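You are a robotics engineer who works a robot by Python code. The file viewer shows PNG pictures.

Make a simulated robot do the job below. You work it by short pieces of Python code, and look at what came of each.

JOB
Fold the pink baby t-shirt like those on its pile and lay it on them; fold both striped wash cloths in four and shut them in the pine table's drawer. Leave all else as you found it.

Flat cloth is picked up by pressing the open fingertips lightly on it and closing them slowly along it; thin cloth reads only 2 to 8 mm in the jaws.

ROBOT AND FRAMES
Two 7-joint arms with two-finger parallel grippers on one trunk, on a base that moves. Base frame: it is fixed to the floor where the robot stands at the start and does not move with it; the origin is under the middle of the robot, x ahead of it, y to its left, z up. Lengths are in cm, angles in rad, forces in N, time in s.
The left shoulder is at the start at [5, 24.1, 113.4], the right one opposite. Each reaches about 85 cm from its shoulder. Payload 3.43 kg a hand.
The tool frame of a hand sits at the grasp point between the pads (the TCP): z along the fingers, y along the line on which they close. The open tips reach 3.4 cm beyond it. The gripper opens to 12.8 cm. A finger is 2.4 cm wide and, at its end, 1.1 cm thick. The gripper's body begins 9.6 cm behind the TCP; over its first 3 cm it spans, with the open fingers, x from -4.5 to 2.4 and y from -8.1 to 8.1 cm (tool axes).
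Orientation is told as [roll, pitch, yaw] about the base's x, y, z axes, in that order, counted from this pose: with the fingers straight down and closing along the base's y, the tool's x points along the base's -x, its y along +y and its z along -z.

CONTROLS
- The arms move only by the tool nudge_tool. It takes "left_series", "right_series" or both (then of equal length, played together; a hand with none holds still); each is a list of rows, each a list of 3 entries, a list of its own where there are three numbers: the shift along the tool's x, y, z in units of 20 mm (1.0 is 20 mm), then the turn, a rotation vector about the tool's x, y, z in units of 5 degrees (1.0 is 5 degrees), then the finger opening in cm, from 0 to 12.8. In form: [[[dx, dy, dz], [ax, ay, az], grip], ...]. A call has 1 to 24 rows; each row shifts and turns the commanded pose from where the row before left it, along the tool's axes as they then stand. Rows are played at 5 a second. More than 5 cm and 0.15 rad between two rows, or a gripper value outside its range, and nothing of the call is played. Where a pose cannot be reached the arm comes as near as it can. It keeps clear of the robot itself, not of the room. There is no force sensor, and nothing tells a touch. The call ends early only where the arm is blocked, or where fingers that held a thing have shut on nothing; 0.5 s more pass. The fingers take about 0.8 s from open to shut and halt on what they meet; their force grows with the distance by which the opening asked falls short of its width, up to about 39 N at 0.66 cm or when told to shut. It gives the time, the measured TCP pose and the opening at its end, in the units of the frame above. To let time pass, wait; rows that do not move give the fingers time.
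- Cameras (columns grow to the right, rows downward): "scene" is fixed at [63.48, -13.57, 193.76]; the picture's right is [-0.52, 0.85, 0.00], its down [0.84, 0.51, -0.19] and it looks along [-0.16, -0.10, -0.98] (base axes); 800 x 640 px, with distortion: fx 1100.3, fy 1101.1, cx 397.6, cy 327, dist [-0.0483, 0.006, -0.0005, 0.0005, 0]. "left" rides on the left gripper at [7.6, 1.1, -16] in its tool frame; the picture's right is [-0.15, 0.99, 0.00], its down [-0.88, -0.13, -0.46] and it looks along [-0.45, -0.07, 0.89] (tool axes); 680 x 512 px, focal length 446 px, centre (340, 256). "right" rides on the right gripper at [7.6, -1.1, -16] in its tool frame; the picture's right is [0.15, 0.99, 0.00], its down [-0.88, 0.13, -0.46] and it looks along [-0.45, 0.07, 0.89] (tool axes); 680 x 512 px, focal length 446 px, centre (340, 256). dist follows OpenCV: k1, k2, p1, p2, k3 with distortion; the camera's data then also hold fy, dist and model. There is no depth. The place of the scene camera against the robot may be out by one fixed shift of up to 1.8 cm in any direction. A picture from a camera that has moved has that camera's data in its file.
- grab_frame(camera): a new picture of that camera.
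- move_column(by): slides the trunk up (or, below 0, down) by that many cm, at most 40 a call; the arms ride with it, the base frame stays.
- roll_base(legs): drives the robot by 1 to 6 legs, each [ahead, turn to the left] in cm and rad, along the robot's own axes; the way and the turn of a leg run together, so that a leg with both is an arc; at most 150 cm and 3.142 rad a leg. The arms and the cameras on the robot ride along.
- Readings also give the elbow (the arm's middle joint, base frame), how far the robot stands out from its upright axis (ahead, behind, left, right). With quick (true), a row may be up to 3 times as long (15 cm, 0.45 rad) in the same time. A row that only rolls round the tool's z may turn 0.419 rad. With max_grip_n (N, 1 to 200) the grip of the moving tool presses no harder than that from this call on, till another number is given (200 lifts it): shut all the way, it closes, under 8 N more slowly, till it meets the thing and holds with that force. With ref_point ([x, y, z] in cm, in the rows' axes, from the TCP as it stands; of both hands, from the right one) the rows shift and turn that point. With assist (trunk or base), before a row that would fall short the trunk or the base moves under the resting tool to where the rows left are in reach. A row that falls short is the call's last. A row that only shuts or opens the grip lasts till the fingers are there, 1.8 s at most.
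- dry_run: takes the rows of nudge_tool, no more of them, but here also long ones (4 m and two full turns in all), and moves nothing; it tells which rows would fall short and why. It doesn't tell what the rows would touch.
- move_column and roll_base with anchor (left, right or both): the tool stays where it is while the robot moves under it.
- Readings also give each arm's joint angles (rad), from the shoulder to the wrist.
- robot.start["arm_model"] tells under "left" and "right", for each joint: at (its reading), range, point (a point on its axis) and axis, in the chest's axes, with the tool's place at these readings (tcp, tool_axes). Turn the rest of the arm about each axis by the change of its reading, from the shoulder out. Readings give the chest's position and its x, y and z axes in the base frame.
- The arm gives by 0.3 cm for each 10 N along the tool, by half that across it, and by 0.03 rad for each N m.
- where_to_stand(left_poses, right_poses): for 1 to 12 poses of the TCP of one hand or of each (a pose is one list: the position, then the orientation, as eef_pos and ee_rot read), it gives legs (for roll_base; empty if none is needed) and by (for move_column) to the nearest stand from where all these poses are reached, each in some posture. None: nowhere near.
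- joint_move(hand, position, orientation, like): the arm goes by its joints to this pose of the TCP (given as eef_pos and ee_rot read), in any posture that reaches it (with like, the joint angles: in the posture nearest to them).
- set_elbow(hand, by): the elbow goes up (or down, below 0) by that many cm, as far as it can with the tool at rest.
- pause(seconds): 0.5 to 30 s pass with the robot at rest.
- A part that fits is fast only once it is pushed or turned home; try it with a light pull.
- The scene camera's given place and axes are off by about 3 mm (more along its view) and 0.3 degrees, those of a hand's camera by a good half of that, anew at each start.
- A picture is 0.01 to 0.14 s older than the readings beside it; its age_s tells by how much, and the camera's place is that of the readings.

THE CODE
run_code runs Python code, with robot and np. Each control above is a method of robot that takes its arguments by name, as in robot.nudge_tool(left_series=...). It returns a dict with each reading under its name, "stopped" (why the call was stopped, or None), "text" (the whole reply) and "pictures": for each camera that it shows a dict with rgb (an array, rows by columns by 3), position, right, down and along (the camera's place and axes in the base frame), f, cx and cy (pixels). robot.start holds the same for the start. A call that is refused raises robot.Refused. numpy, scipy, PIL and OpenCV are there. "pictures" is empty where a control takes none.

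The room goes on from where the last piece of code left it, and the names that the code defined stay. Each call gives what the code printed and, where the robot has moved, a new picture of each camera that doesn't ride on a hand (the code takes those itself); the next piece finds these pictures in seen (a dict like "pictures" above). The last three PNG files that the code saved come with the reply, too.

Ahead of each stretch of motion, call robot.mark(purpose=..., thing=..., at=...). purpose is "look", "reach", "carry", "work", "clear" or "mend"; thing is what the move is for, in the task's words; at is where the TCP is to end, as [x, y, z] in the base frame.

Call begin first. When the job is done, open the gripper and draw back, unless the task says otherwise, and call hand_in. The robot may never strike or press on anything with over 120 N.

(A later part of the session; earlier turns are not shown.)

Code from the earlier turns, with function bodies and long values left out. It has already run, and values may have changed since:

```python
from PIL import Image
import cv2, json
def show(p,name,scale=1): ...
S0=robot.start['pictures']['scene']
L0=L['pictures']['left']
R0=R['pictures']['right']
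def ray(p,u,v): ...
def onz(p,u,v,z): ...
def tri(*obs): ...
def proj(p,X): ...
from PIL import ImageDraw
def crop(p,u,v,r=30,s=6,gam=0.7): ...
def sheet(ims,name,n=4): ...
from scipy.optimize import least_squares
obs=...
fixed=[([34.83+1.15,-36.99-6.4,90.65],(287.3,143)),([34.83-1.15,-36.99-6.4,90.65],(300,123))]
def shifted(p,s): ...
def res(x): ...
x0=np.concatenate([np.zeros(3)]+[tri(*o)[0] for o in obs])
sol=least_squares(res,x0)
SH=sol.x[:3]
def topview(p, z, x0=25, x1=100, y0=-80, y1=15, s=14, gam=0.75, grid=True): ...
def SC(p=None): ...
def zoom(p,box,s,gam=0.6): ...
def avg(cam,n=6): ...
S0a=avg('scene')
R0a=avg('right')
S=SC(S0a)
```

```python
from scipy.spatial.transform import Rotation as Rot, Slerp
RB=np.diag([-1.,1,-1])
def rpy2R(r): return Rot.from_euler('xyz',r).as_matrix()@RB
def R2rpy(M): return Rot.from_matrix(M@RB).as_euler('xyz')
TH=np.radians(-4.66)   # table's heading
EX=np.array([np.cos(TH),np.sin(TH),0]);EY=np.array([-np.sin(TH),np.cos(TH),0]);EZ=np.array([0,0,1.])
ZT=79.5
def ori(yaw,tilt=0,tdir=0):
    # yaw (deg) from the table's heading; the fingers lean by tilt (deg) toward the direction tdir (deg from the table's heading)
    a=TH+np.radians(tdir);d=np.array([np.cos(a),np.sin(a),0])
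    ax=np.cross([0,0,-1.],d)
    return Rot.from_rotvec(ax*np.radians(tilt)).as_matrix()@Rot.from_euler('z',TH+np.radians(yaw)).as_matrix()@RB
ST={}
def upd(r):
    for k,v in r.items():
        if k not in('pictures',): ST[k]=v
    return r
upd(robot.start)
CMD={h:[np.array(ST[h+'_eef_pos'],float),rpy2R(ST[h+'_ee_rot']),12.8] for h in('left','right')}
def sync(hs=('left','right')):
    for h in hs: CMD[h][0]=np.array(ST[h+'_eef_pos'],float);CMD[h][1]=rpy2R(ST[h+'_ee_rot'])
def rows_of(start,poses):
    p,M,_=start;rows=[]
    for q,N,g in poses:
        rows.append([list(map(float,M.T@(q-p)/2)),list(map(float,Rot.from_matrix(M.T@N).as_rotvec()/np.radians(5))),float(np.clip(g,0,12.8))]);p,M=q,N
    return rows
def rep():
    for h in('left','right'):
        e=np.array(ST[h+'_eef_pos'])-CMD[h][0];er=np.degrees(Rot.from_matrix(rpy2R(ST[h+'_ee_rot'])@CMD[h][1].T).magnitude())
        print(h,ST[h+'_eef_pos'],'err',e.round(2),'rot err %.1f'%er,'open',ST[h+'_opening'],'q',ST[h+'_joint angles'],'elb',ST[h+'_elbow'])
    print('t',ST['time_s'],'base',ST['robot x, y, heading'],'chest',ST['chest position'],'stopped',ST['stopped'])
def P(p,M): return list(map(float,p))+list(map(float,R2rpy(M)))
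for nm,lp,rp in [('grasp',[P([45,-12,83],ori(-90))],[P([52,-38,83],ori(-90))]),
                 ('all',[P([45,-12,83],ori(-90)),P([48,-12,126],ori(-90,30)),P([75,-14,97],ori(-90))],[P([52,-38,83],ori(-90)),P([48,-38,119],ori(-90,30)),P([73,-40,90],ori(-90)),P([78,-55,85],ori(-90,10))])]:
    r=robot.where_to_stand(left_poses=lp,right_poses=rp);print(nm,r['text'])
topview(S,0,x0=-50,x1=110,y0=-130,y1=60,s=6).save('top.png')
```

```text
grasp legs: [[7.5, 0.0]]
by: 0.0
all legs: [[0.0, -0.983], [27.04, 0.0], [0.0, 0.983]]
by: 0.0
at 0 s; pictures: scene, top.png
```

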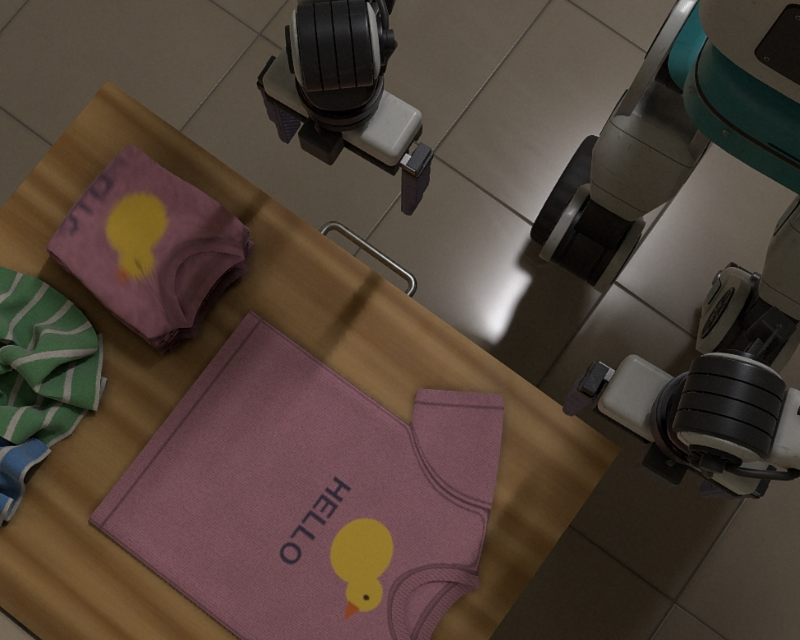

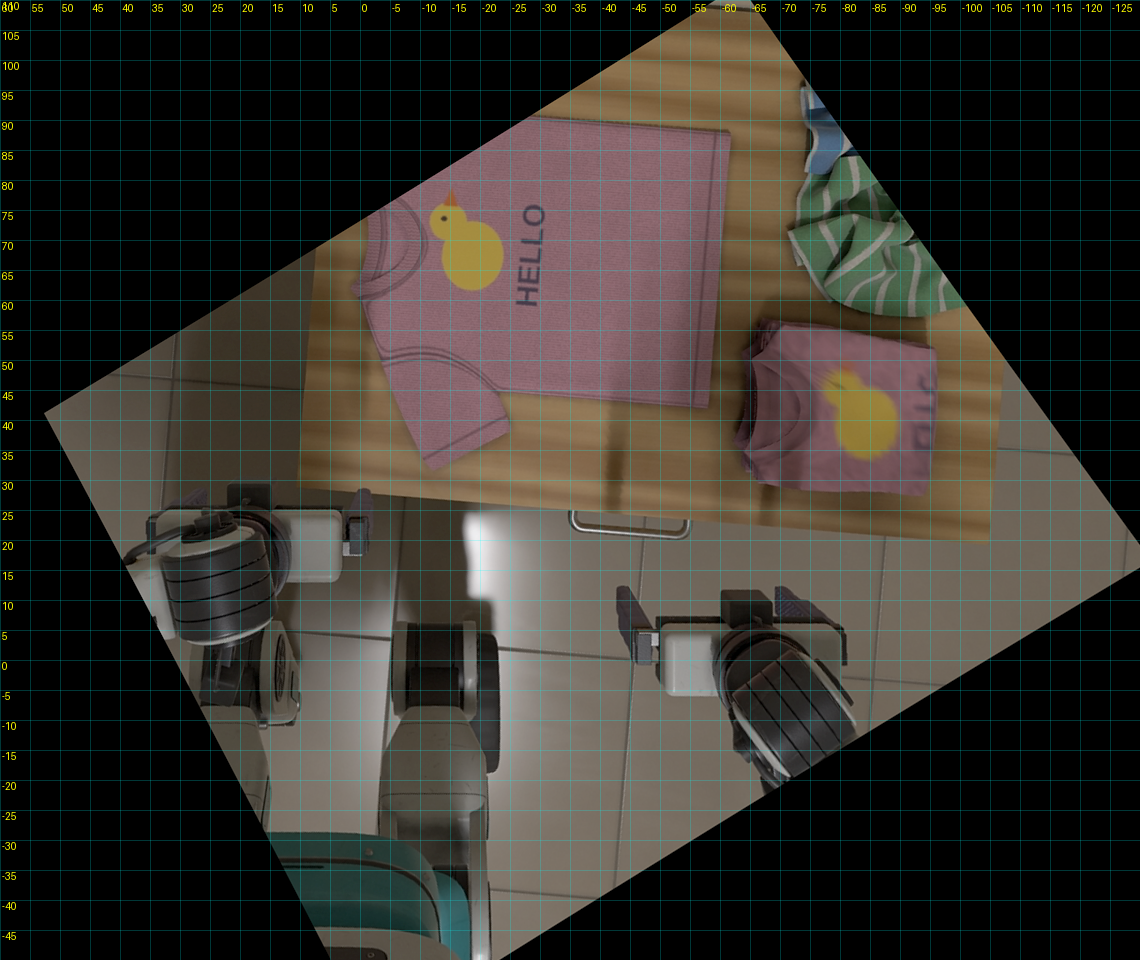

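```python
from scipy.interpolate import PchipInterpolator
def interp(h,wps,ts,T,start=None):
    st=start or CMD[h]
    ps=[st[0]];Ms=[st[1]];gs=[st[2]]
    for w in wps:
        ps.append(ps[-1] if w[0] is None else np.array(w[0],float));Ms.append(Ms[-1] if w[1] is None else w[1]);gs.append(gs[-1] if w[2] is None else w[2])
    t=np.r_[0,ts]
    p=PchipInterpolator(t,np.array(ps))(T);g=np.interp(T,t,gs)
    M=Slerp(t,Rot.from_matrix(np.array(Ms)))(np.clip(T,0,t[-1])).as_matrix()
    return [[p[i],M[i],g[i]] for i in range(len(T))]
def plan(left=None,right=None,ts=None,ease=True):
    # ts: row count at each waypoint
    n=int(ts[-1]);u=np.arange(1,n+1)/n
    if ease: u=0.65*u+0.35*(1-np.cos(np.pi*u))/2
    T=u*n
    return {h:interp(h,w,ts,T) for h,w in(('left',left),('right',right)) if w}
def check(pl):
    for h,ps in pl.items():
        rs=rows_of(CMD[h],ps)
        print(h,len(rs),'max step %.1f cm %.3f rad'%(max(np.linalg.norm(r[0])*2 for r in rs),max(np.linalg.norm(r[1])*np.radians(5) for r in rs)))
def dry(pl):
    check(pl);n=len(next(iter(pl.values())))
    k=int(np.ceil(n/24));idx=list(range(n-1,-1,-k))[::-1]
    r=robot.dry_run(**{h+'_series':rows_of(CMD[h],[ps[i] for i in idx]) for h,ps in pl.items()});print(r['text'])
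def play(pl,quiet=False,**kw):
    n=len(next(iter(pl.values())));k=int(np.ceil(n/24));cuts=np.linspace(0,n,k+1).round().astype(int)
    for a,b in zip(cuts[:-1],cuts[1:]):
        r=upd(robot.nudge_tool(**{h+'_series':rows_of(CMD[h],ps[a:b]) for h,ps in pl.items()},**kw))
        for h,ps in pl.items(): CMD[h]=[ps[b-1][0].copy(),ps[b-1][1].copy(),float(ps[b-1][2])]
        if r['stopped']:
            print('STOPPED',r['text']);sync(pl.keys());return r
    if not quiet: rep()
    return r
def cam(c): return robot.grab_frame(camera=c)['pictures'][c]
def gshow(p,name,s=1.5,gam=0.75):
    im=Image.fromarray((255*(p['rgb']/255.)**gam).astype(np.uint8));im.resize((int(im.width*s),int(im.height*s)),Image.LANCZOS).save(name)
# stand
goal=np.array([13.,-24.]);b0=ST['robot x, y, heading']
def fwd(legs,b):
    x,y,h=b
    for d,a in legs:
        c=d*(np.sinc(a/2/np.pi));x+=c*np.cos(h+a/2);y+=c*np.sin(h+a/2);h+=a
    return np.array([x,y,h])
mk=lambda v:[[5,v[0]],[v[1],0],[5,TH-b0[2]-v[0]]]
v=least_squares(lambda v:fwd(mk(v),b0)[:2]-goal,[-1,20]).x;legs=[[float(a),float(b)] for a,b in mk(v)];print(legs)
Rg=Rot.from_euler('z',TH-b0[2]).as_matrix()
def before(p,M): return (Rg.T@(np.array(p)-[*goal,0])+[b0[0],b0[1],0],Rg.T@M)
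gl=np.array([47.,-13.,97]);gr=np.array([53.,-37.8,97])
pl=plan(left=[(*before(gl,ori(-90)),6.5)],right=[(*before(gr,ori(-90)),6.5)],ts=[14])
dry(pl)
```

```text
[[5.0, -1.276357670221511], [19.381341142151346, 0.0], [5.0, 1.1910253270785751]]
left 14 max step 1.6 cm 0.134 rad
right 14 max step 2.4 cm 0.134 rad
right hand would fall short: row 14 (row 14: joint 1, 2 at its end (1 is at the shoulder); short by 1.4 cm and 0.07 rad; another posture of the arm reaches the last pose; with assist the robot looks for a place from which the rows are in reach)
at 0 s; pictures: scene
```

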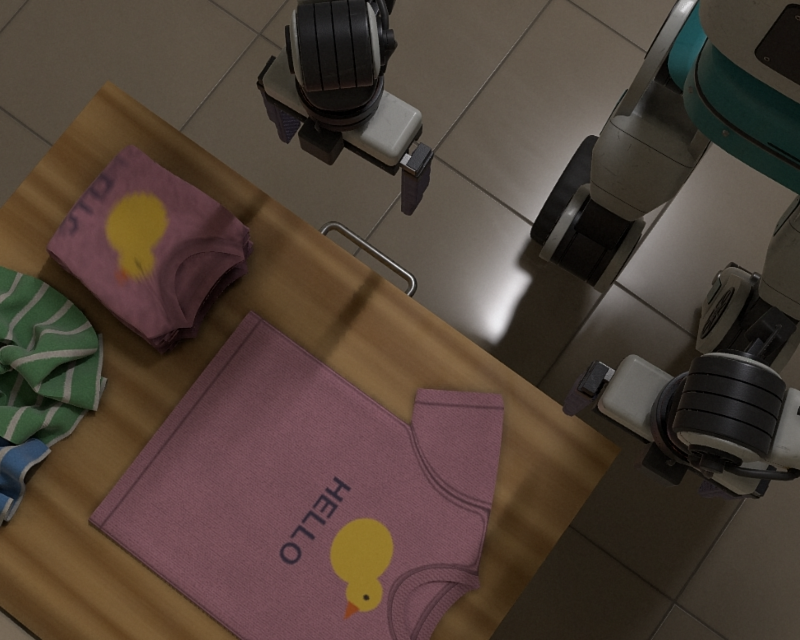

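```python
AM=robot.start['arm_model']
def fk(h,q,pts=False):
    m=AM[h];T=np.eye(4);out=[]
    for i in range(7):
        a=np.array(m['axis'][i]);a=a/np.linalg.norm(a);p=np.array(m['point'][i])
        out.append(T[:3,:3]@p+T[:3,3])
        Ri=Rot.from_rotvec(a*(q[i]-m['at'][i])).as_matrix();Ti=np.eye(4);Ti[:3,:3]=Ri;Ti[:3,3]=p-Ri@p;T=T@Ti
    p=T[:3,:3]@np.array(m['tcp'])+T[:3,3];M=T[:3,:3]@np.array(m['tool_axes']).T
    return (p,M,out) if pts else (p,M)
def chest(): return np.array(ST['chest position']),np.array(ST['chest axes']).T
def ik(h,p,M,q0,ch=None,w=0.02):
    c,C=ch or chest();pl_=C.T@(np.array(p)-c);Ml=C.T@M;rg=np.array(AM[h]['range']);q0=np.clip(q0,rg[:,0]+.03,rg[:,1]-.03)
    def f(q):
        a,A=fk(h,q);return np.r_[a-pl_,20*Rot.from_matrix(A@Ml.T).as_rotvec(),w*(q-q0)]
    s=least_squares(f,q0,bounds=(rg[:,0]+.02,rg[:,1]-.02));return s.x,np.linalg.norm(s.fun[:6])
pr,Mr=before(gr,ori(-90));print(pr)
q0=np.array(ST['right_joint angles'])
for like in ([1.2,0.6,-1.2,1.7,-1.5,1.5,-0.7],[1.5,0.5,-1.4,1.7,-1.5,1.5,-0.7]):
    q,e=ik('right',pr,Mr,np.array(like),w=0.1);print(q.round(2),e)
    for u in np.linspace(0,1,7):
        a,A,o=fk('right',q0+(q-q0)*u,True);print('  ',(a+chest()[0]).round(0),A[:,2].round(2),(o[3]+chest()[0]).round(0))
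qR=q
chg=(np.array([*goal,113.45]),Rot.from_euler('z',TH).as_matrix())
for h,q,ps in(('right',qR,[([53,-38,83],ori(-90)),([50,-38,100],ori(-90)),([47,-38,118],ori(-90)),([47,-38,118],ori(-90,25)),([72,-40,90],ori(-90))]),('left',np.array(ST['left_joint angles']),[([47,-13,83],ori(-90)),([47,-13,105],ori(-90)),([47,-13,126],ori(-90)),([47,-13,126],ori(-90,25)),([74,-15,97],ori(-90))])):
    for p,M in ps:
        q,e=ik(h,p,M,q,chg);print(h,p,q.round(2),round(e,2))
```

```text
[ 40.90061391 -10.10063452  97.        ]
[ 1.51  0.52 -1.27  1.88 -1.54  1.85 -0.22] 0.00045385567163746854
   [ 35. -37.  94.] [-0. -0. -1.] [ 10. -54. 122.]
   [ 34. -38.  93.] [ 0.02  0.14 -0.99] [  7. -55. 116.]
   [ 35. -35.  91.] [ 0.01  0.29 -0.96] [  8. -55. 109.]
   [ 37. -29.  90.] [-0.04  0.4  -0.92] [ 13. -53. 104.]
   [ 39. -21.  91.] [-0.1   0.39 -0.91] [ 20. -49. 103.]
   [ 40. -14.  94.] [-0.11  0.25 -0.96] [ 28. -44. 106.]
   [ 41. -10.  97.] [-0.  0. -1.] [ 33. -38. 112.]
[ 1.66  0.55 -1.44  1.88 -1.45  1.71 -0.23] 0.00039157634265444413
   [ 35. -37.  94.] [-0. -0. -1.] [ 10. -54. 122.]
   [ 35. -38.  93.] [ 0.02  0.16 -0.99] [  7. -55. 116.]
   [ 36. -34.  91.] [ 0.02  0.33 -0.94] [  8. -55. 109.]
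   [ 38. -27.  91.] [-0.03  0.44 -0.9 ] [ 14. -53. 105.]
   [ 39. -19.  92.] [-0.1   0.43 -0.9 ] [ 21. -49. 104.]
   [ 40. -13.  95.] [-0.11  0.28 -0.95] [ 28. -44. 108.]
   [ 41. -10.  97.] [-0.  0. -1.] [ 32. -39. 116.]
right [53, -38, 83] [ 1.42  0.57 -1.62  1.89 -1.73  1.49 -0.24] 0.0
right [50, -38, 100] [ 1.72  0.59 -1.4   1.97 -1.35  1.75 -0.16] 0.0
right [47, -38, 118] [ 2.12  0.51 -1.3   1.71 -0.98  1.99 -0.17] 0.0
right [47, -38, 118] [ 2.2   0.58 -1.26  2.04 -1.22  1.86 -0.03] 0.0
right [72, -40, 90] [ 1.6   0.21 -1.62  0.91 -1.52  1.55 -0.88] 0.0
left [47, -13, 83] [ 1.49  0.73 -1.74  2.22  1.39 -1.43 -0.06] 0.0
left [47, -13, 105] [ 1.9   0.7  -1.39  2.11  2.   -1.77 -0.09] 0.0
left [47, -13, 126] [ 2.52  0.52 -1.63  1.52  2.42 -1.99 -0.4 ] 0.0
left [47, -13, 126] [ 2.65  0.64 -1.57  1.85  2.18 -1.79 -0.29] 0.0
left [74, -15, 97] [ 1.84  0.25 -1.88  0.92  1.92 -1.54 -0.95] 0.0
at 0 s; pictures: none, as the robot has not moved
```

```python
robot.mark(purpose='reach',thing='pink baby t-shirt',at=list(map(float,gl)))
play(plan(left=[(*before(gl,ori(-90)),6.5)],ts=[14]),quiet=True)
r=upd(robot.joint_move(hand='right',position=list(map(float,pr)),orientation=list(map(float,R2rpy(Mr))),like=list(map(float,qR))));sync(['right']);rep()
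if not r['stopped']:
    r=upd(robot.roll_base(legs=legs));print(r['text']);sync()
L1=cam('left');R1=cam('right');gshow(L1,'l.png');gshow(R1,'r.png')
```

```text
left [32.83, 14.05, 97.02] err [ 0.02 -0.05  0.02] rot err 0.2 open 6.51 q [1.662, 0.723, -1.326, 2.211, 1.81, -1.775, -0.045] elb [29.4, 43.2, 114.2]
right [40.78, -10.21, 96.96] err [0. 0. 0.] rot err 0.0 open 12.79 q [-1.18, 2.581, 1.403, 1.88, -1.239, 1.496, -0.298] elb [30.4, -38.9, 121.6]
t 8.1 base [-0.13, 0.24, 0.004] chest [-0.0, -0.0, 111.45] stopped None
time_s: 16.8
left_eef_pos: [47.21, -12.54, 96.98]
left_ee_rot: [0.002, 0.003, -1.642]
left_opening: 6.51
left_joint angles: [1.705, 0.721, -1.333, 2.199, 1.847, -1.773, -0.049]
left_elbow: [45.9, 16.7, 114.1]
right_eef_pos: [53.28, -37.35, 96.95]
right_ee_rot: [0.005, 0.017, -1.637]
right_opening: 12.79
right_joint angles: [-1.18, 2.581, 1.436, 1.869, -1.23, 1.531, -0.297]
right_elbow: [40.7, -65.1, 120.5]
trunk travel left (down, up): [-27.5, 12.6]
robot x, y, heading: [13.69, -23.97, -0.073]
stands out: [49.0, 28.0, 50.0, 45.0]
chest position: [13.42, -24.02, 110.33]
chest axes: [[0.997, -0.0768, 0.0], [0.0768, 0.997, 0.0], [0.0, 0.0, 1.0]]
at 17 s; pictures: scene, l.png, r.png
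```

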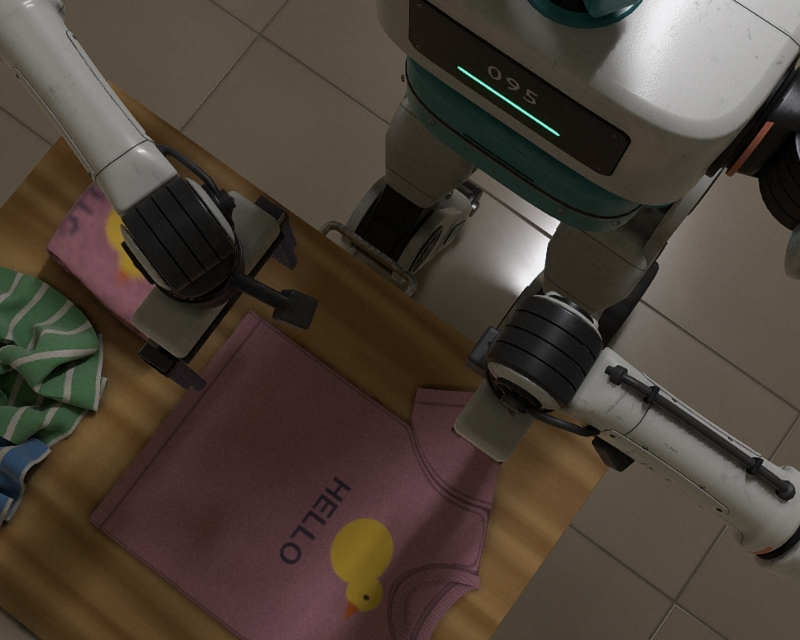

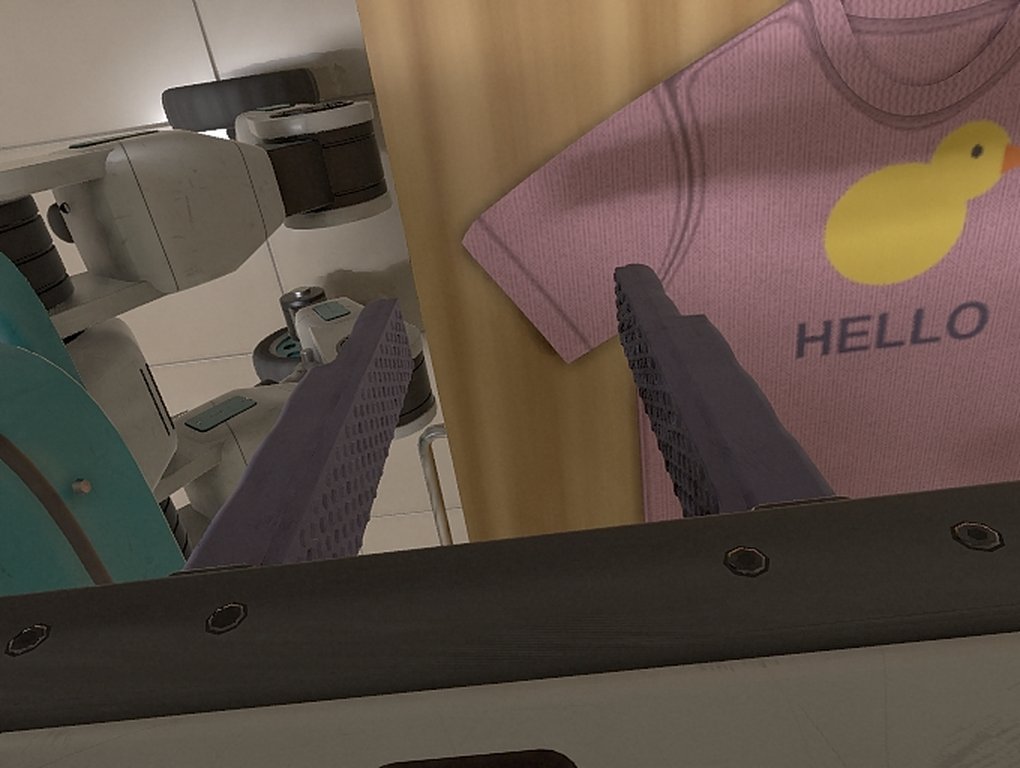

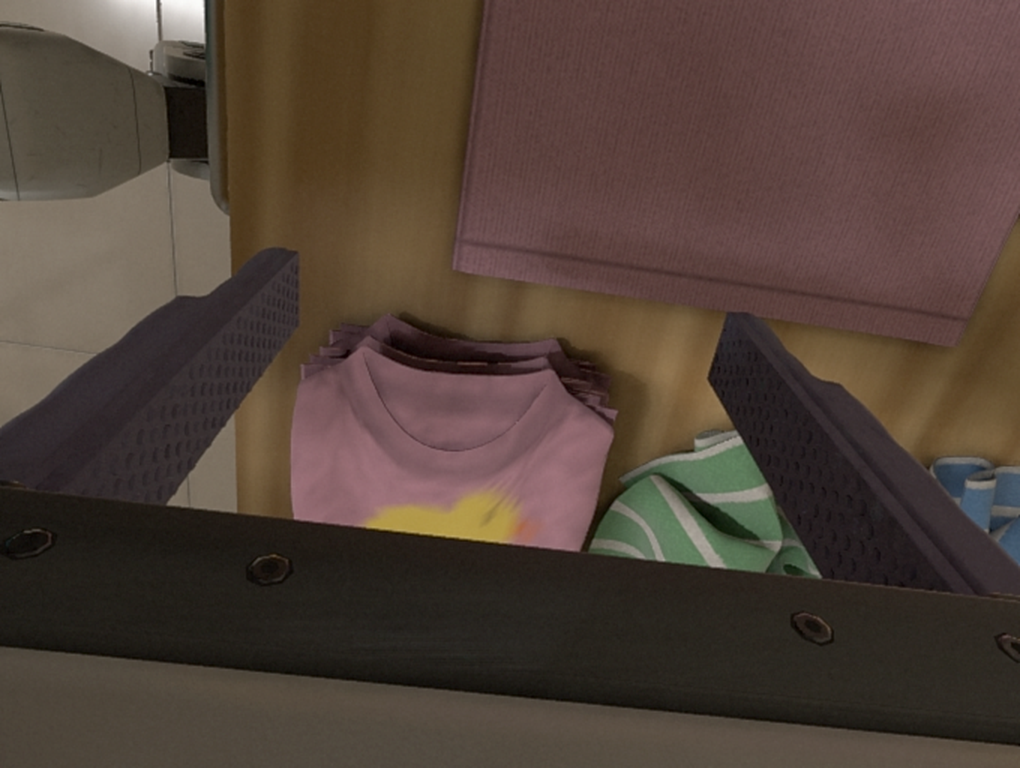

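```python
CMD['right'][2]=12.8
dry(plan(right=[([53,-37.8,83],ori(-90),6.5),([47,-38,118],ori(-90,20),None),([72,-40,90],ori(-90),None)],ts=[6,14,24]))
q0=np.array(ST['right_joint angles']);c,C=chest();p0=CMD['right'][0]
def pathinfo(h,q0,q):
    ps=np.array([C@fk(h,q0+(q-q0)*u)[0]+c for u in np.linspace(0,1,21)]);a,b=ps[0],ps[-1]
    t=np.clip((ps-a)@(b-a)/max((b-a)@(b-a),1e-6),0,1);dev=np.linalg.norm(ps-a-t[:,None]*(b-a),axis=1).max()
    return dev,min(a[2],b[2])-ps[:,2].min(),ps
for B in ([53,-37.5,100],[50,-48,100],[48,-55,100],[46,-60,100],[45,-66,100],[48,-55,106]):
    for like in ([1.3,0.7,-1.2,1.9,-1.5,1.6,-0.5],[1.7,0.7,-1.5,1.9,-1.4,1.6,-0.5],[2.0,0.7,-1.8,1.9,-1.3,1.5,-0.5]):
        q,e=ik('right',B,ori(-90),np.array(like),w=0.1);d,s,ps=pathinfo('right',q0,q);print(B,q.round(2),'dev %.1f sink %.1f'%(d,s),ps[10].round(0))
```

```text
right 24 max step 7.8 cm 0.052 rad
right hand would fall short: row 1, 2, 3, 4, 5, 6, 7, 8, 9, 16, 17, 18, 19, 20, 21, 22, 23, 24 (row 1: joint 1, 2 at its end (1 is at the shoulder); short by 3.3 cm and 0.0 rad; another posture of the arm reaches the last pose; with assist the robot looks for a place from which the rows are in reach)
[53, -37.5, 100] [ 1.64  0.5  -1.22  1.83 -1.41  1.92 -0.2 ] dev 34.8 sink 3.0 [ 47. -70.  97.]
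[53, -37.5, 100] [ 1.85  0.55 -1.48  1.83 -1.28  1.74 -0.24] dev 33.8 sink 1.7 [ 49. -69.  98.]
[53, -37.5, 100] [ 2.07  0.54 -1.74  1.83 -1.14  1.56 -0.31] dev 32.7 sink 0.5 [ 50. -67.  98.]
[50, -48, 100] [ 1.59  0.85 -1.13  2.01 -1.36  1.97 -0.35] dev 23.5 sink 0.6 [ 45. -71. 101.]
[50, -48, 100] [ 1.85  0.9  -1.45  2.01 -1.26  1.8  -0.4 ] dev 23.1 sink 0.1 [ 46. -70. 100.]
[50, -48, 100] [ 2.11  0.89 -1.76  2.01 -1.17  1.64 -0.46] dev 22.7 sink 0.0 [ 46. -69. 100.]
[48, -55, 100] [ 1.56  1.08 -1.09  2.06 -1.34  1.99 -0.53] dev 17.3 sink 0.0 [ 44. -72. 103.]
[48, -55, 100] [ 1.84  1.12 -1.42  2.06 -1.27  1.85 -0.57] dev 17.4 sink 0.0 [ 44. -72. 102.]
[48, -55, 100] [ 2.13  1.12 -1.77  2.06 -1.21  1.73 -0.62] dev 17.6 sink 0.0 [ 44. -72. 102.]
[46, -60, 100] [ 1.55  1.26 -1.07  2.08 -1.33  1.99 -0.69] dev 13.3 sink 0.0 [ 44. -72. 105.]
[46, -60, 100] [ 1.83  1.29 -1.4   2.08 -1.29  1.9  -0.72] dev 14.0 sink 0.0 [ 43. -73. 104.]
[46, -60, 100] [ 2.14  1.28 -1.75  2.08 -1.25  1.81 -0.74] dev 14.6 sink 0.0 [ 42. -74. 103.]
[45, -66, 100] [ 1.55  1.41 -1.08  2.02 -1.36  1.99 -0.91] dev 10.7 sink 0.0 [ 44. -74. 107.]
[45, -66, 100] [ 1.83  1.42 -1.39  2.02 -1.34  1.94 -0.93] dev 11.6 sink 0.0 [ 42. -75. 106.]
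[45, -66, 100] [ 2.14  1.42 -1.73  2.02 -1.32  1.89 -0.94] dev 12.5 sink 0.0 [ 41. -76. 106.]
[48, -55, 106] [ 1.93  1.05 -1.35  1.95 -1.18  1.99 -0.56] dev 17.2 sink 0.0 [ 44. -72. 105.]
[48, -55, 106] [ 1.94  1.06 -1.36  1.95 -1.17  1.98 -0.56] dev 17.2 sink 0.0 [ 44. -72. 105.]
[48, -55, 106] [ 2.22  1.06 -1.7   1.95 -1.1   1.85 -0.63] dev 17.2 sink 0.0 [ 44. -71. 104.]
at 17 s; pictures: scene
```

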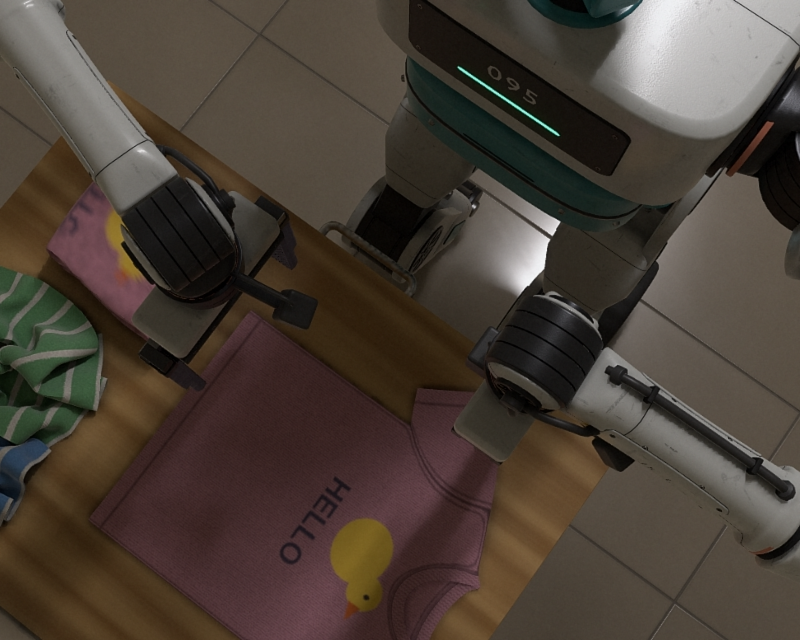

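```python
B=[46.,-60.,99.]
q,e=ik('right',B,ori(-90),np.array([1.7,0.7,-1.5,1.9,-1.4,1.6,-0.5]),w=0.1);print(q.round(2),pathinfo('right',q0,q)[:2])
robot.mark(purpose='mend',thing='right arm posture, to reach the pink baby t-shirt',at=B)
try:
    r=upd(robot.joint_move(hand='right',position=B,orientation=list(map(float,R2rpy(ori(-90)))),like=list(map(float,q))));print(r['text']);sync(['right'])
except robot.Refused as e: print('refused',e)
R2=cam('right');gshow(R2,'r.png')
```

```text
[ 1.82  1.3  -1.41  2.1  -1.31  1.87 -0.72] (np.float64(14.312478845050588), np.float64(0.0))
time_s: 23.1
left_eef_pos: [47.23, -12.53, 96.96]
left_ee_rot: [0.002, 0.003, -1.642]
left_opening: 6.51
left_joint angles: [1.689, 0.723, -1.335, 2.204, 1.831, -1.77, -0.047]
left_elbow: [46.0, 16.8, 114.2]
right_eef_pos: [46.03, -60.0, 98.97]
right_ee_rot: [-0.002, -0.002, -1.653]
right_opening: 12.79
right_joint angles: [1.765, 1.297, -1.372, 2.101, -1.321, 1.874, -0.717]
right_elbow: [24.3, -78.4, 113.2]
trunk travel left (down, up): [-27.5, 12.6]
robot x, y, heading: [13.69, -23.96, -0.073]
stands out: [44.0, 28.0, 50.0, 60.0]
chest position: [13.44, -24.0, 110.82]
chest axes: [[0.997, -0.0768, -0.0002], [0.0768, 0.997, -0.0002], [0.0002, 0.0002, 1.0]]
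at 23 s; pictures: scene, r.png
```

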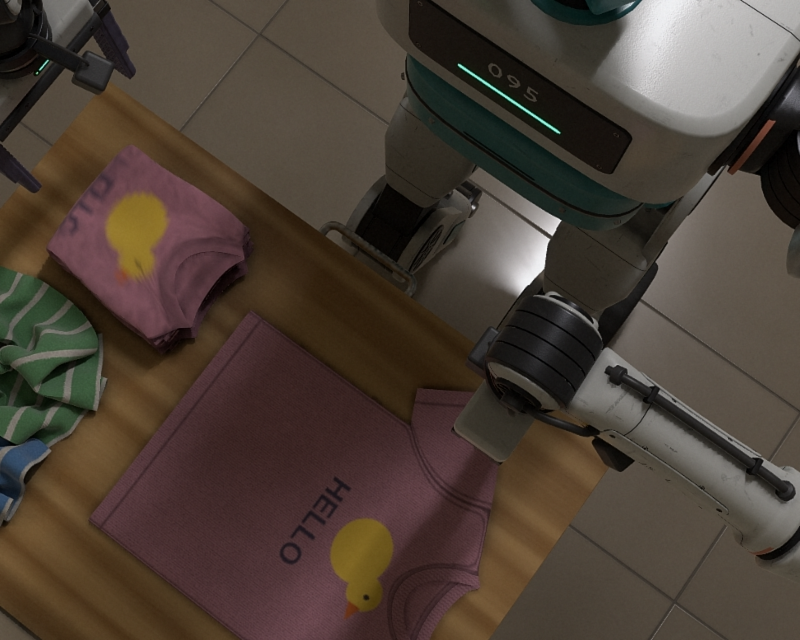

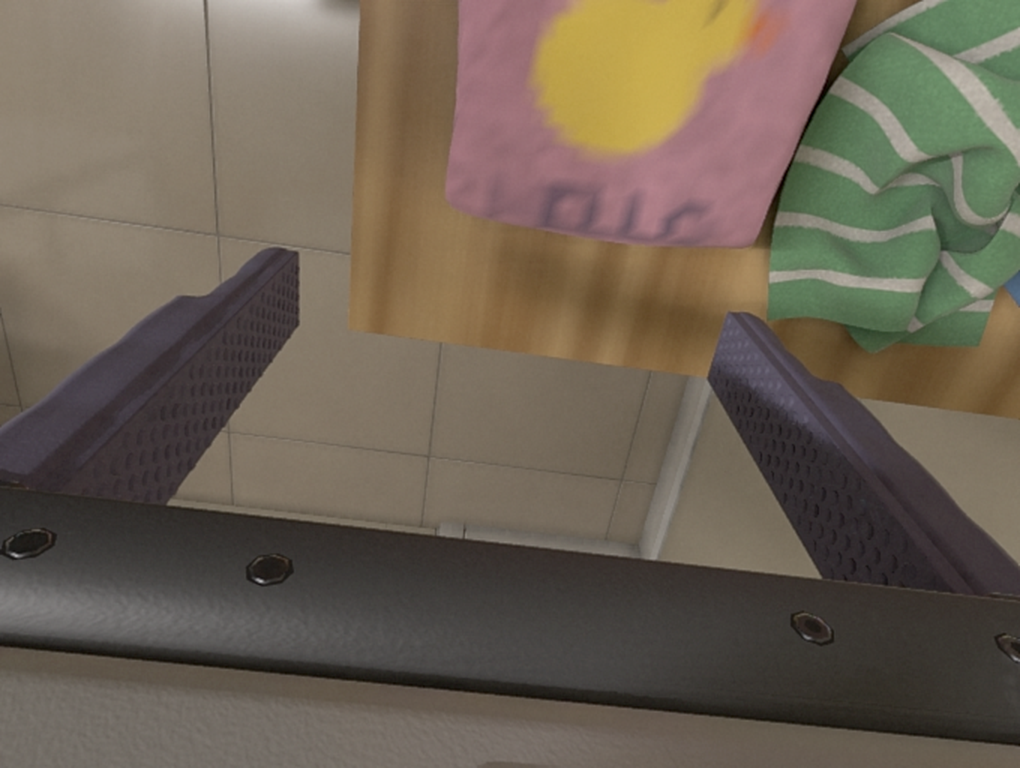

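```python
sheet([crop(L1,309,160),crop(L1,380,242),crop(L1,651,101),crop(R1,302,179),crop(R1,640,230),crop(R2,234,220),crop(S0a,108,82),crop(S0a,89,521),crop(S0a,366,597),crop(R1,242,231),crop(R1,366,246),crop(S0a,190,328)],'c.png')
```

```text
at 23 s; pictures: c.png
```

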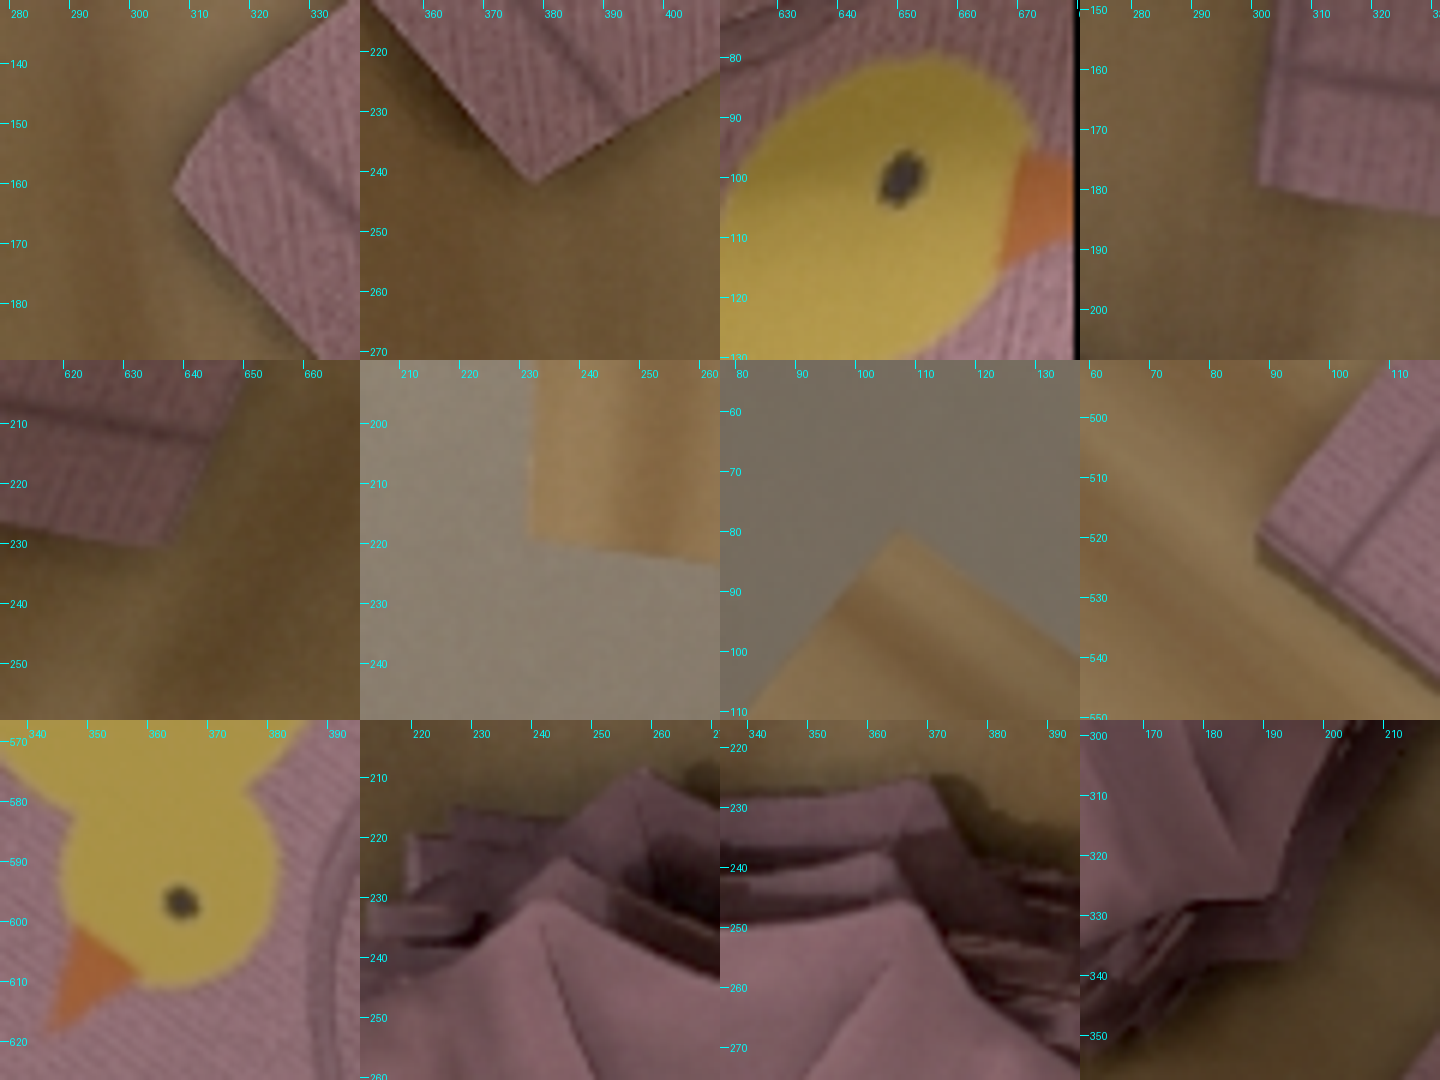

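```python
obs=[[(S0,621,449),(L0,346.3,124.3)],
[(S0,107.5,79.5),(R2,231.7,219.7)],
[(S0,501.5,393.5),(L0,175.5,174.5),(L1,307,160.7)],
[(S0,502.8,407.8),(L0,191.8,186.8),(L1,318.5,144.8)],
[(S0,417,387.5),(L0,99.5,236),(R0,510.5,344),(L1,378.2,242)],
[(S0,414.3,402.3),(L0,113,249),(R0,510.7,358.6),(L1,393.5,232.5)],
[(S0,250.6,309.5),(R0,278.5,336.7),(R1,301,179)],
[(S0,261,317.3),(R0,297,340.3),(R1,302.3,160)],
[(S0,365.7,597),(L1,650.7,100.2)],
[(S0,87.8,519.5),(R1,638,230.5)],
[(S0,244,259),(R0,240,339.3),(R1,241.5,230)],
[(S0,192,327.3),(R1,366.5,245)]]
def res(x):
    s=x[:3];b=x[3:6];Pn=x[6:].reshape(-1,3);r=[]
    for X,ob in zip(Pn,obs):
        for p,u,v in ob:
            q=shifted(p,s) if p is S0 else (shifted(p,b) if any(p is k for k in(L1,R1,R2)) else p)
            r+=list(proj(q,X)-[u,v])
    for X,uv in fixed: r+=list(proj(shifted(S0,s),X)-uv)
    r+=list(s/1.5)+list(b/[.3,.3,.05])
    return r
x0=np.concatenate([np.zeros(6)]+[tri(*o)[0] for o in obs])
sol=least_squares(res,x0);print(sol.x[:6].round(2));print(sol.x[6:].reshape(-1,3).round(2));print(np.round(sol.fun,1))
print(tri((L0,175.5,174.5),(L1,307,160.7)),tri((L0,99.5,236),(L1,378.2,242)),tri((R0,278.5,336.7),(R1,301,179)))
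```

```text
[-1.02 -0.88 -1.64 -0.1  -0.02 -0.01]
[[ 42.81   0.26  79.52]
 [ 35.85 -69.96  74.04]
 [ 44.47 -13.07  80.31]
 [ 45.6  -12.17  80.2 ]
 [ 48.42 -20.7   80.39]
 [ 49.82 -20.16  80.33]
 [ 50.56 -39.78  80.21]
 [ 50.63 -38.29  80.32]
 [ 68.98 -14.13  80.33]
 [ 77.2  -41.73  80.9 ]
 [ 47.08 -42.04  85.45]
 [ 55.58 -42.65  85.1 ]]
[-0.2 -0.3  0.3  0.1  0.1 -0.5  0.4 -0.1 -0.3  0.1  0.2  0.1 -0.4  0.2
  0.3 -0.   0.3 -0.1  0.2  0.4  0.4 -0.1  0.2 -0.7 -0.9  1.2 -0.5 -0.1
  0.6 -0.5 -0.1  0.4 -0.3 -0.1  0.1 -0.4 -0.5  0.   0.1  0.  -0.2 -0.2
  0.6 -0.1 -0.7  0.1  0.2 -0.3  0.2  0.3 -0.1  0.2  0.7  0.6 -0.2  0.7
 -0.7 -0.9  0.6  0.   0.3 -0.1 -0.1 -0.5  0.2 -0.2 -0.5  0.3 -0.4  1.2
 -0.7 -0.6 -1.1 -0.3 -0.1 -0.2]
(array([ 44.54, -13.16,  80.03]), [0.05, 0.05]) (array([ 48.55, -20.82,  80.21]), [0.03, 0.03]) (array([ 50.66, -39.81,  80.08]), [0.01, 0.01])
at 23 s; pictures: none, as the robot has not moved
```

```python
SH=sol.x[:3]
TIP=3.4
def dirv(deg): a=TH+np.radians(deg);return np.array([np.cos(a),np.sin(a),0])
def Z(p,z): return np.array([p[0],p[1],z],float)
OP=4.4
gL=Z(np.array([44.55,-13.12,0])+dirv(12)*(OP/2-0.35)-dirv(102)*0.2,0);ML=ori(-78)
gR=Z(np.array([50.66,-39.8,0])+dirv(0)*(OP/2-0.5)+dirv(90)*1.7,0);MR=ori(-90)
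print(gL,gR)
robot.mark(purpose='reach',thing='pink baby t-shirt',at=list(map(float,Z(gR,84.6))))
pl=plan(left=[(Z(gL,92),ML,OP),(Z(gL,89),None,None),(Z(gL,84.6),None,None)],right=[([51,-41,96],MR,5),(Z(gR,91),None,OP),(Z(gR,84.6),None,None)],ts=[8,12,17])
check(pl);play(pl)
L2=cam('left');R3=cam('right');gshow(L2,'l.png');gshow(R3,'r.png')
```

```text
[ 46.41039157 -13.08201056   0.        ] [ 52.49249299 -38.24373221   0.        ]
left 17 max step 0.9 cm 0.030 rad
right 17 max step 2.8 cm 0.000 rad
left [46.38, -13.09, 84.61] err [-0.03 -0.01  0.01] rot err 0.3 open 4.41 q [1.435, 0.733, -1.553, 2.276, 1.447, -1.578, 0.169] elb [45.8, 17.0, 108.2]
right [52.45, -38.19, 84.69] err [-0.04  0.05  0.09] rot err 0.2 open 4.37 q [1.517, 0.599, -1.613, 1.951, -1.637, 1.522, -0.215] elb [41.9, -66.3, 109.9]
t 27.0 base [13.69, -23.97, -0.073] chest [13.41, -24.02, 111.45] stopped None
at 27 s; pictures: scene, l.png, r.png
```

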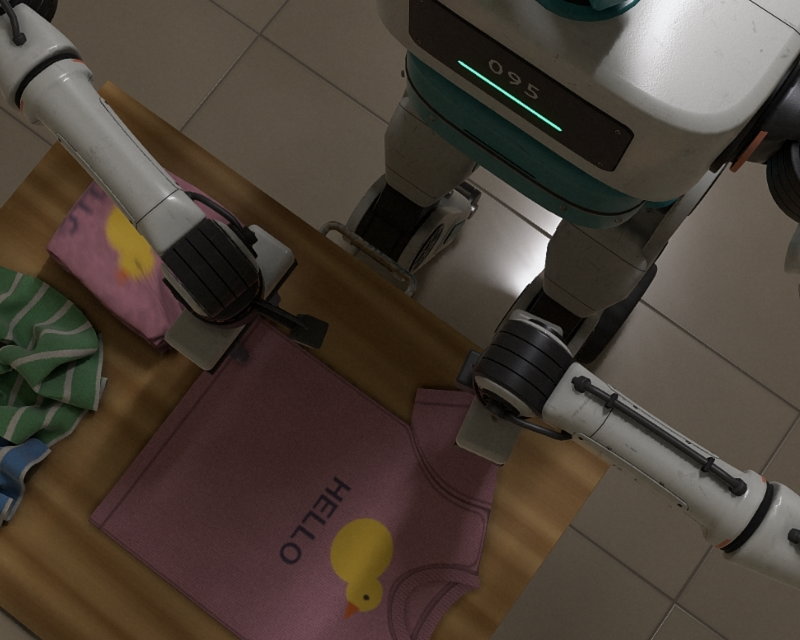

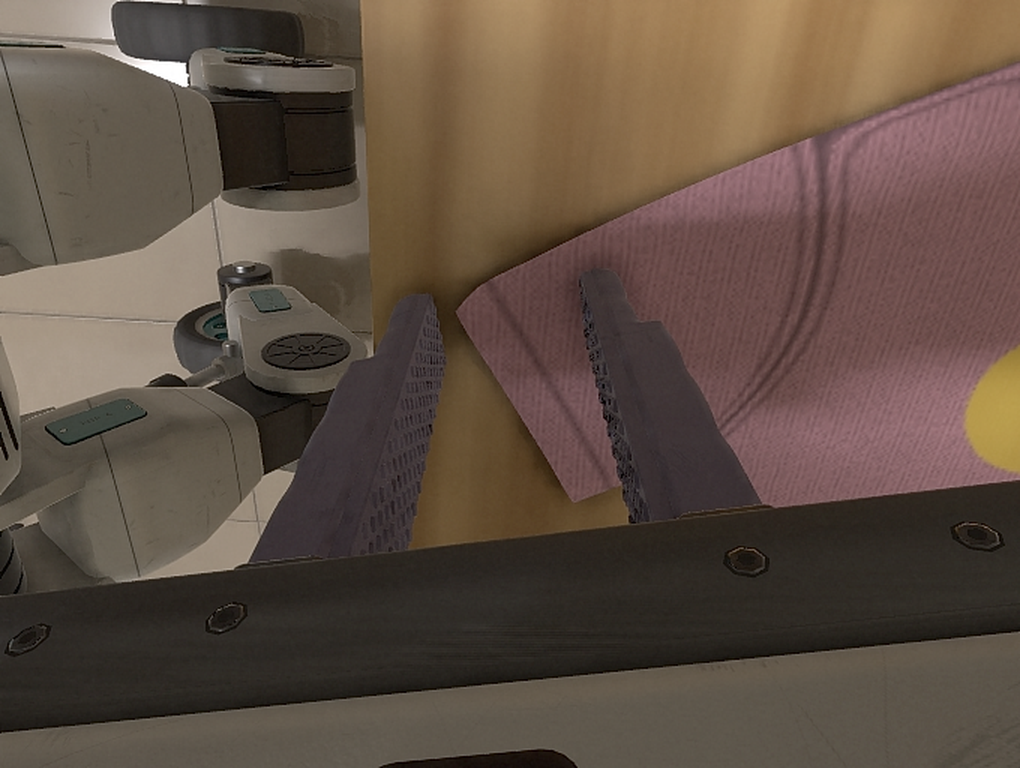

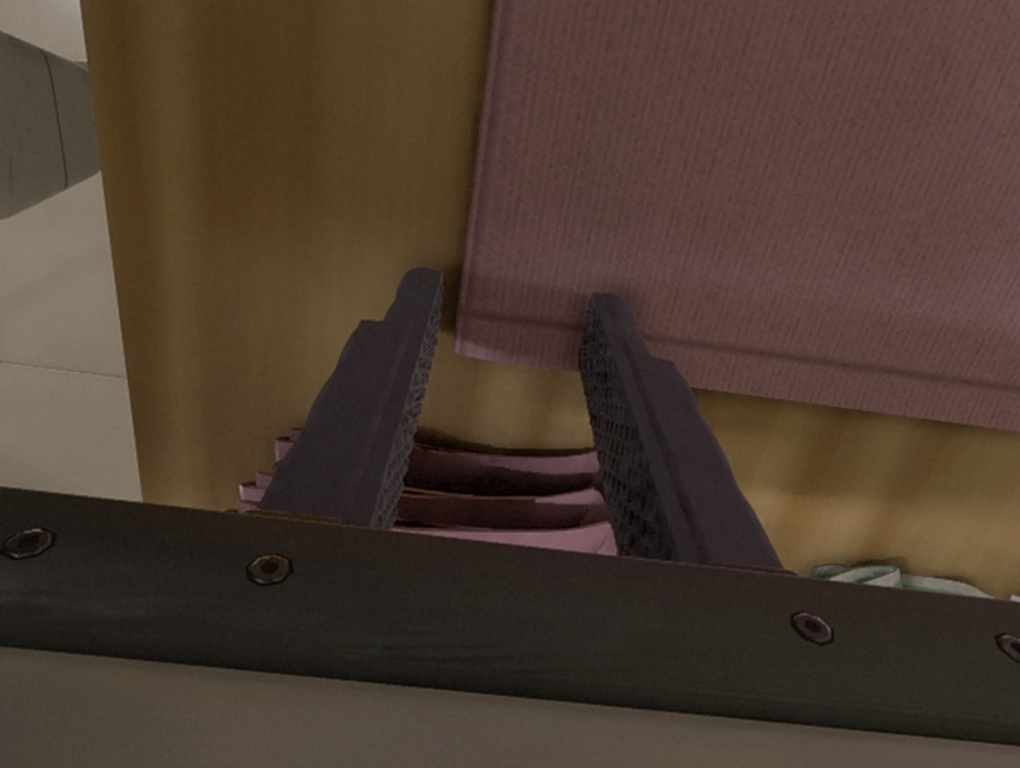

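```python
print(tri((L1,307,160.7),(L2,304,208.5)),tri((L0,175.5,174.5),(L2,304,208.5)),tri((R1,301,179),(R3,303,234)),tri((R0,278.5,336.7),(R3,303,234)))
print(tri((L1,378.2,242),(L2,381,334.5)))
pl=plan(left=[(Z(gL,83.2),None,None),(Z(gL,82.85),None,None)],right=[(Z(gR,83.2),None,None),(Z(gR,82.85),None,None)],ts=[3,5]);play(pl)
L3=cam('left');R4=cam('right')
def two(a,b,name,box=(200,110,500,330),s=2.5,gam=0.65):
    ims=[Image.fromarray((255*(p['rgb']/255.)**gam).astype(np.uint8)).crop(box).resize((int((box[2]-box[0])*s),int((box[3]-box[1])*s)),Image.BICUBIC) for p in(a,b)]
    sheet(ims,name,2)
two(L3,R4,'h.png')
```

```text
(array([ 44.7 , -12.84,  81.16]), [0.01, 0.01]) (array([ 44.57, -13.32,  79.85]), [0.03, 0.03]) (array([ 50.73, -39.61,  80.77]), [0.03, 0.03]) (array([ 50.69, -39.86,  80.09]), [0.06, 0.06])
(array([ 48.52, -20.72,  80.39]), [0.05, 0.05])
left [46.37, -13.09, 83.55] err [-0.04 -0.01  0.7 ] rot err 0.9 open 4.37 q [1.424, 0.733, -1.593, 2.276, 1.398, -1.55, 0.176] elb [45.8, 17.0, 108.0]
right [52.4, -38.17, 83.56] err [-0.09  0.07  0.71] rot err 0.6 open 4.33 q [1.494, 0.597, -1.63, 1.951, -1.677, 1.499, -0.208] elb [41.9, -66.2, 109.4]
t 28.2 base [13.68, -23.96, -0.073] chest [13.22, -24.01, 111.61] stopped None
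at 28 s; pictures: scene, h.png
```

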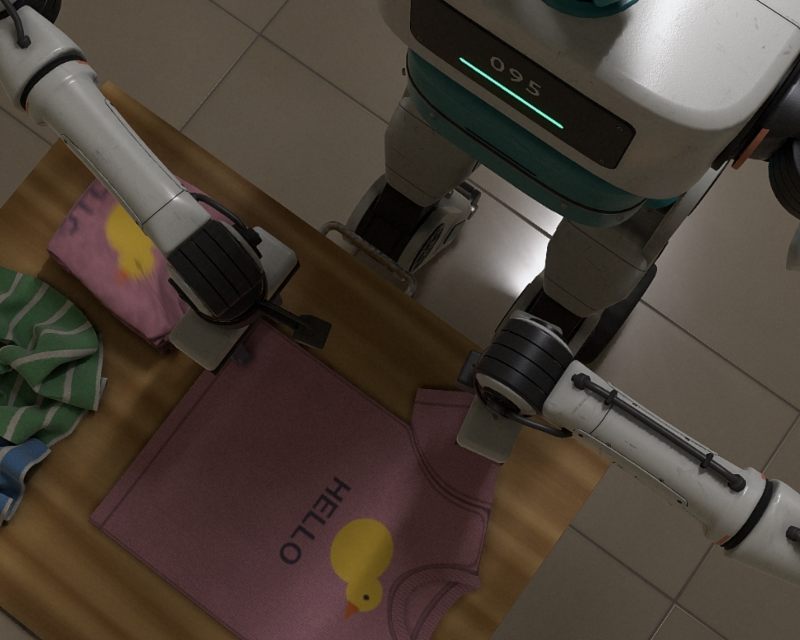

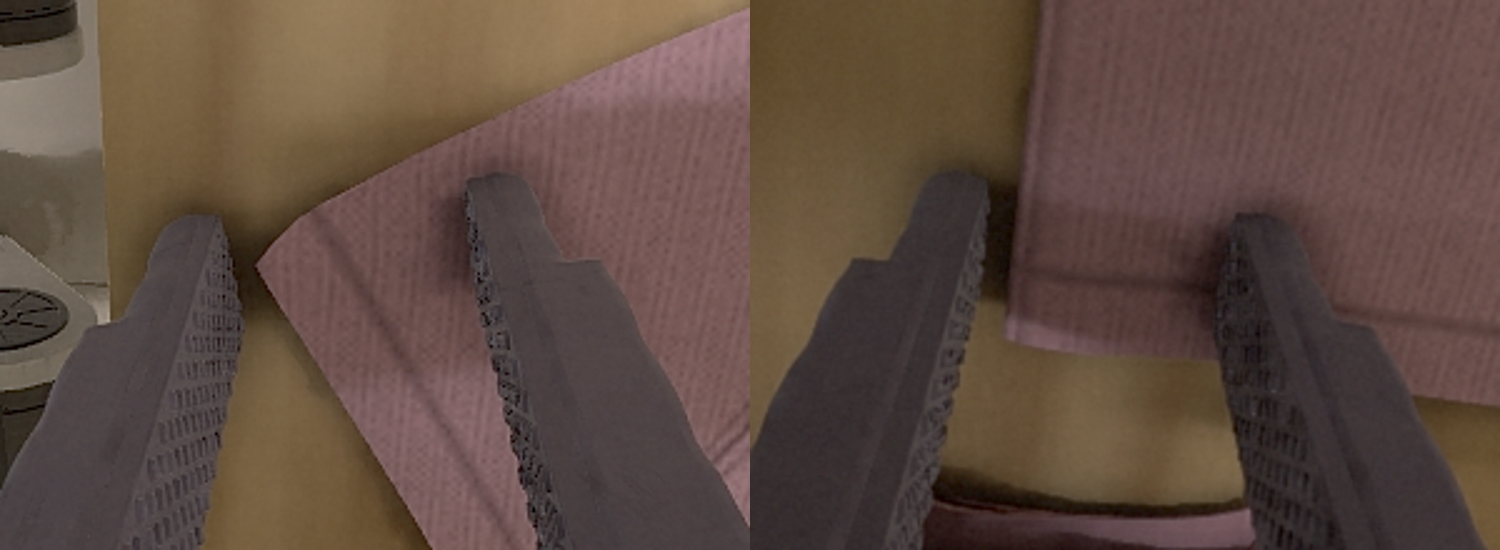

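```python
robot.mark(purpose='reach',thing='pink baby t-shirt',at=list(map(float,Z(gR,83.3))))
pl=plan(left=[(Z(gL,83.3),None,OP),(None,None,0),(None,None,0)],right=[(Z(gR,83.3),None,OP),(None,None,0),(None,None,0)],ts=[1,11,12],ease=False);play(pl)
L3=cam('left');R4=cam('right');two(L3,R4,'h.png')
```

```text
left [46.53, -13.15, 83.6] err [ 0.12 -0.07  0.3 ] rot err 0.6 open 0.31 q [1.426, 0.731, -1.587, 2.271, 1.405, -1.552, 0.178] elb [45.8, 16.9, 108.0]
right [52.46, -38.18, 83.64] err [-0.03  0.06  0.34] rot err 0.5 open 0.31 q [1.496, 0.599, -1.627, 1.953, -1.672, 1.501, -0.213] elb [41.9, -66.3, 109.4]
t 38.3 base [13.69, -23.97, -0.073] chest [13.37, -24.01, 111.57] stopped None
at 38 s; pictures: scene, h.png
```

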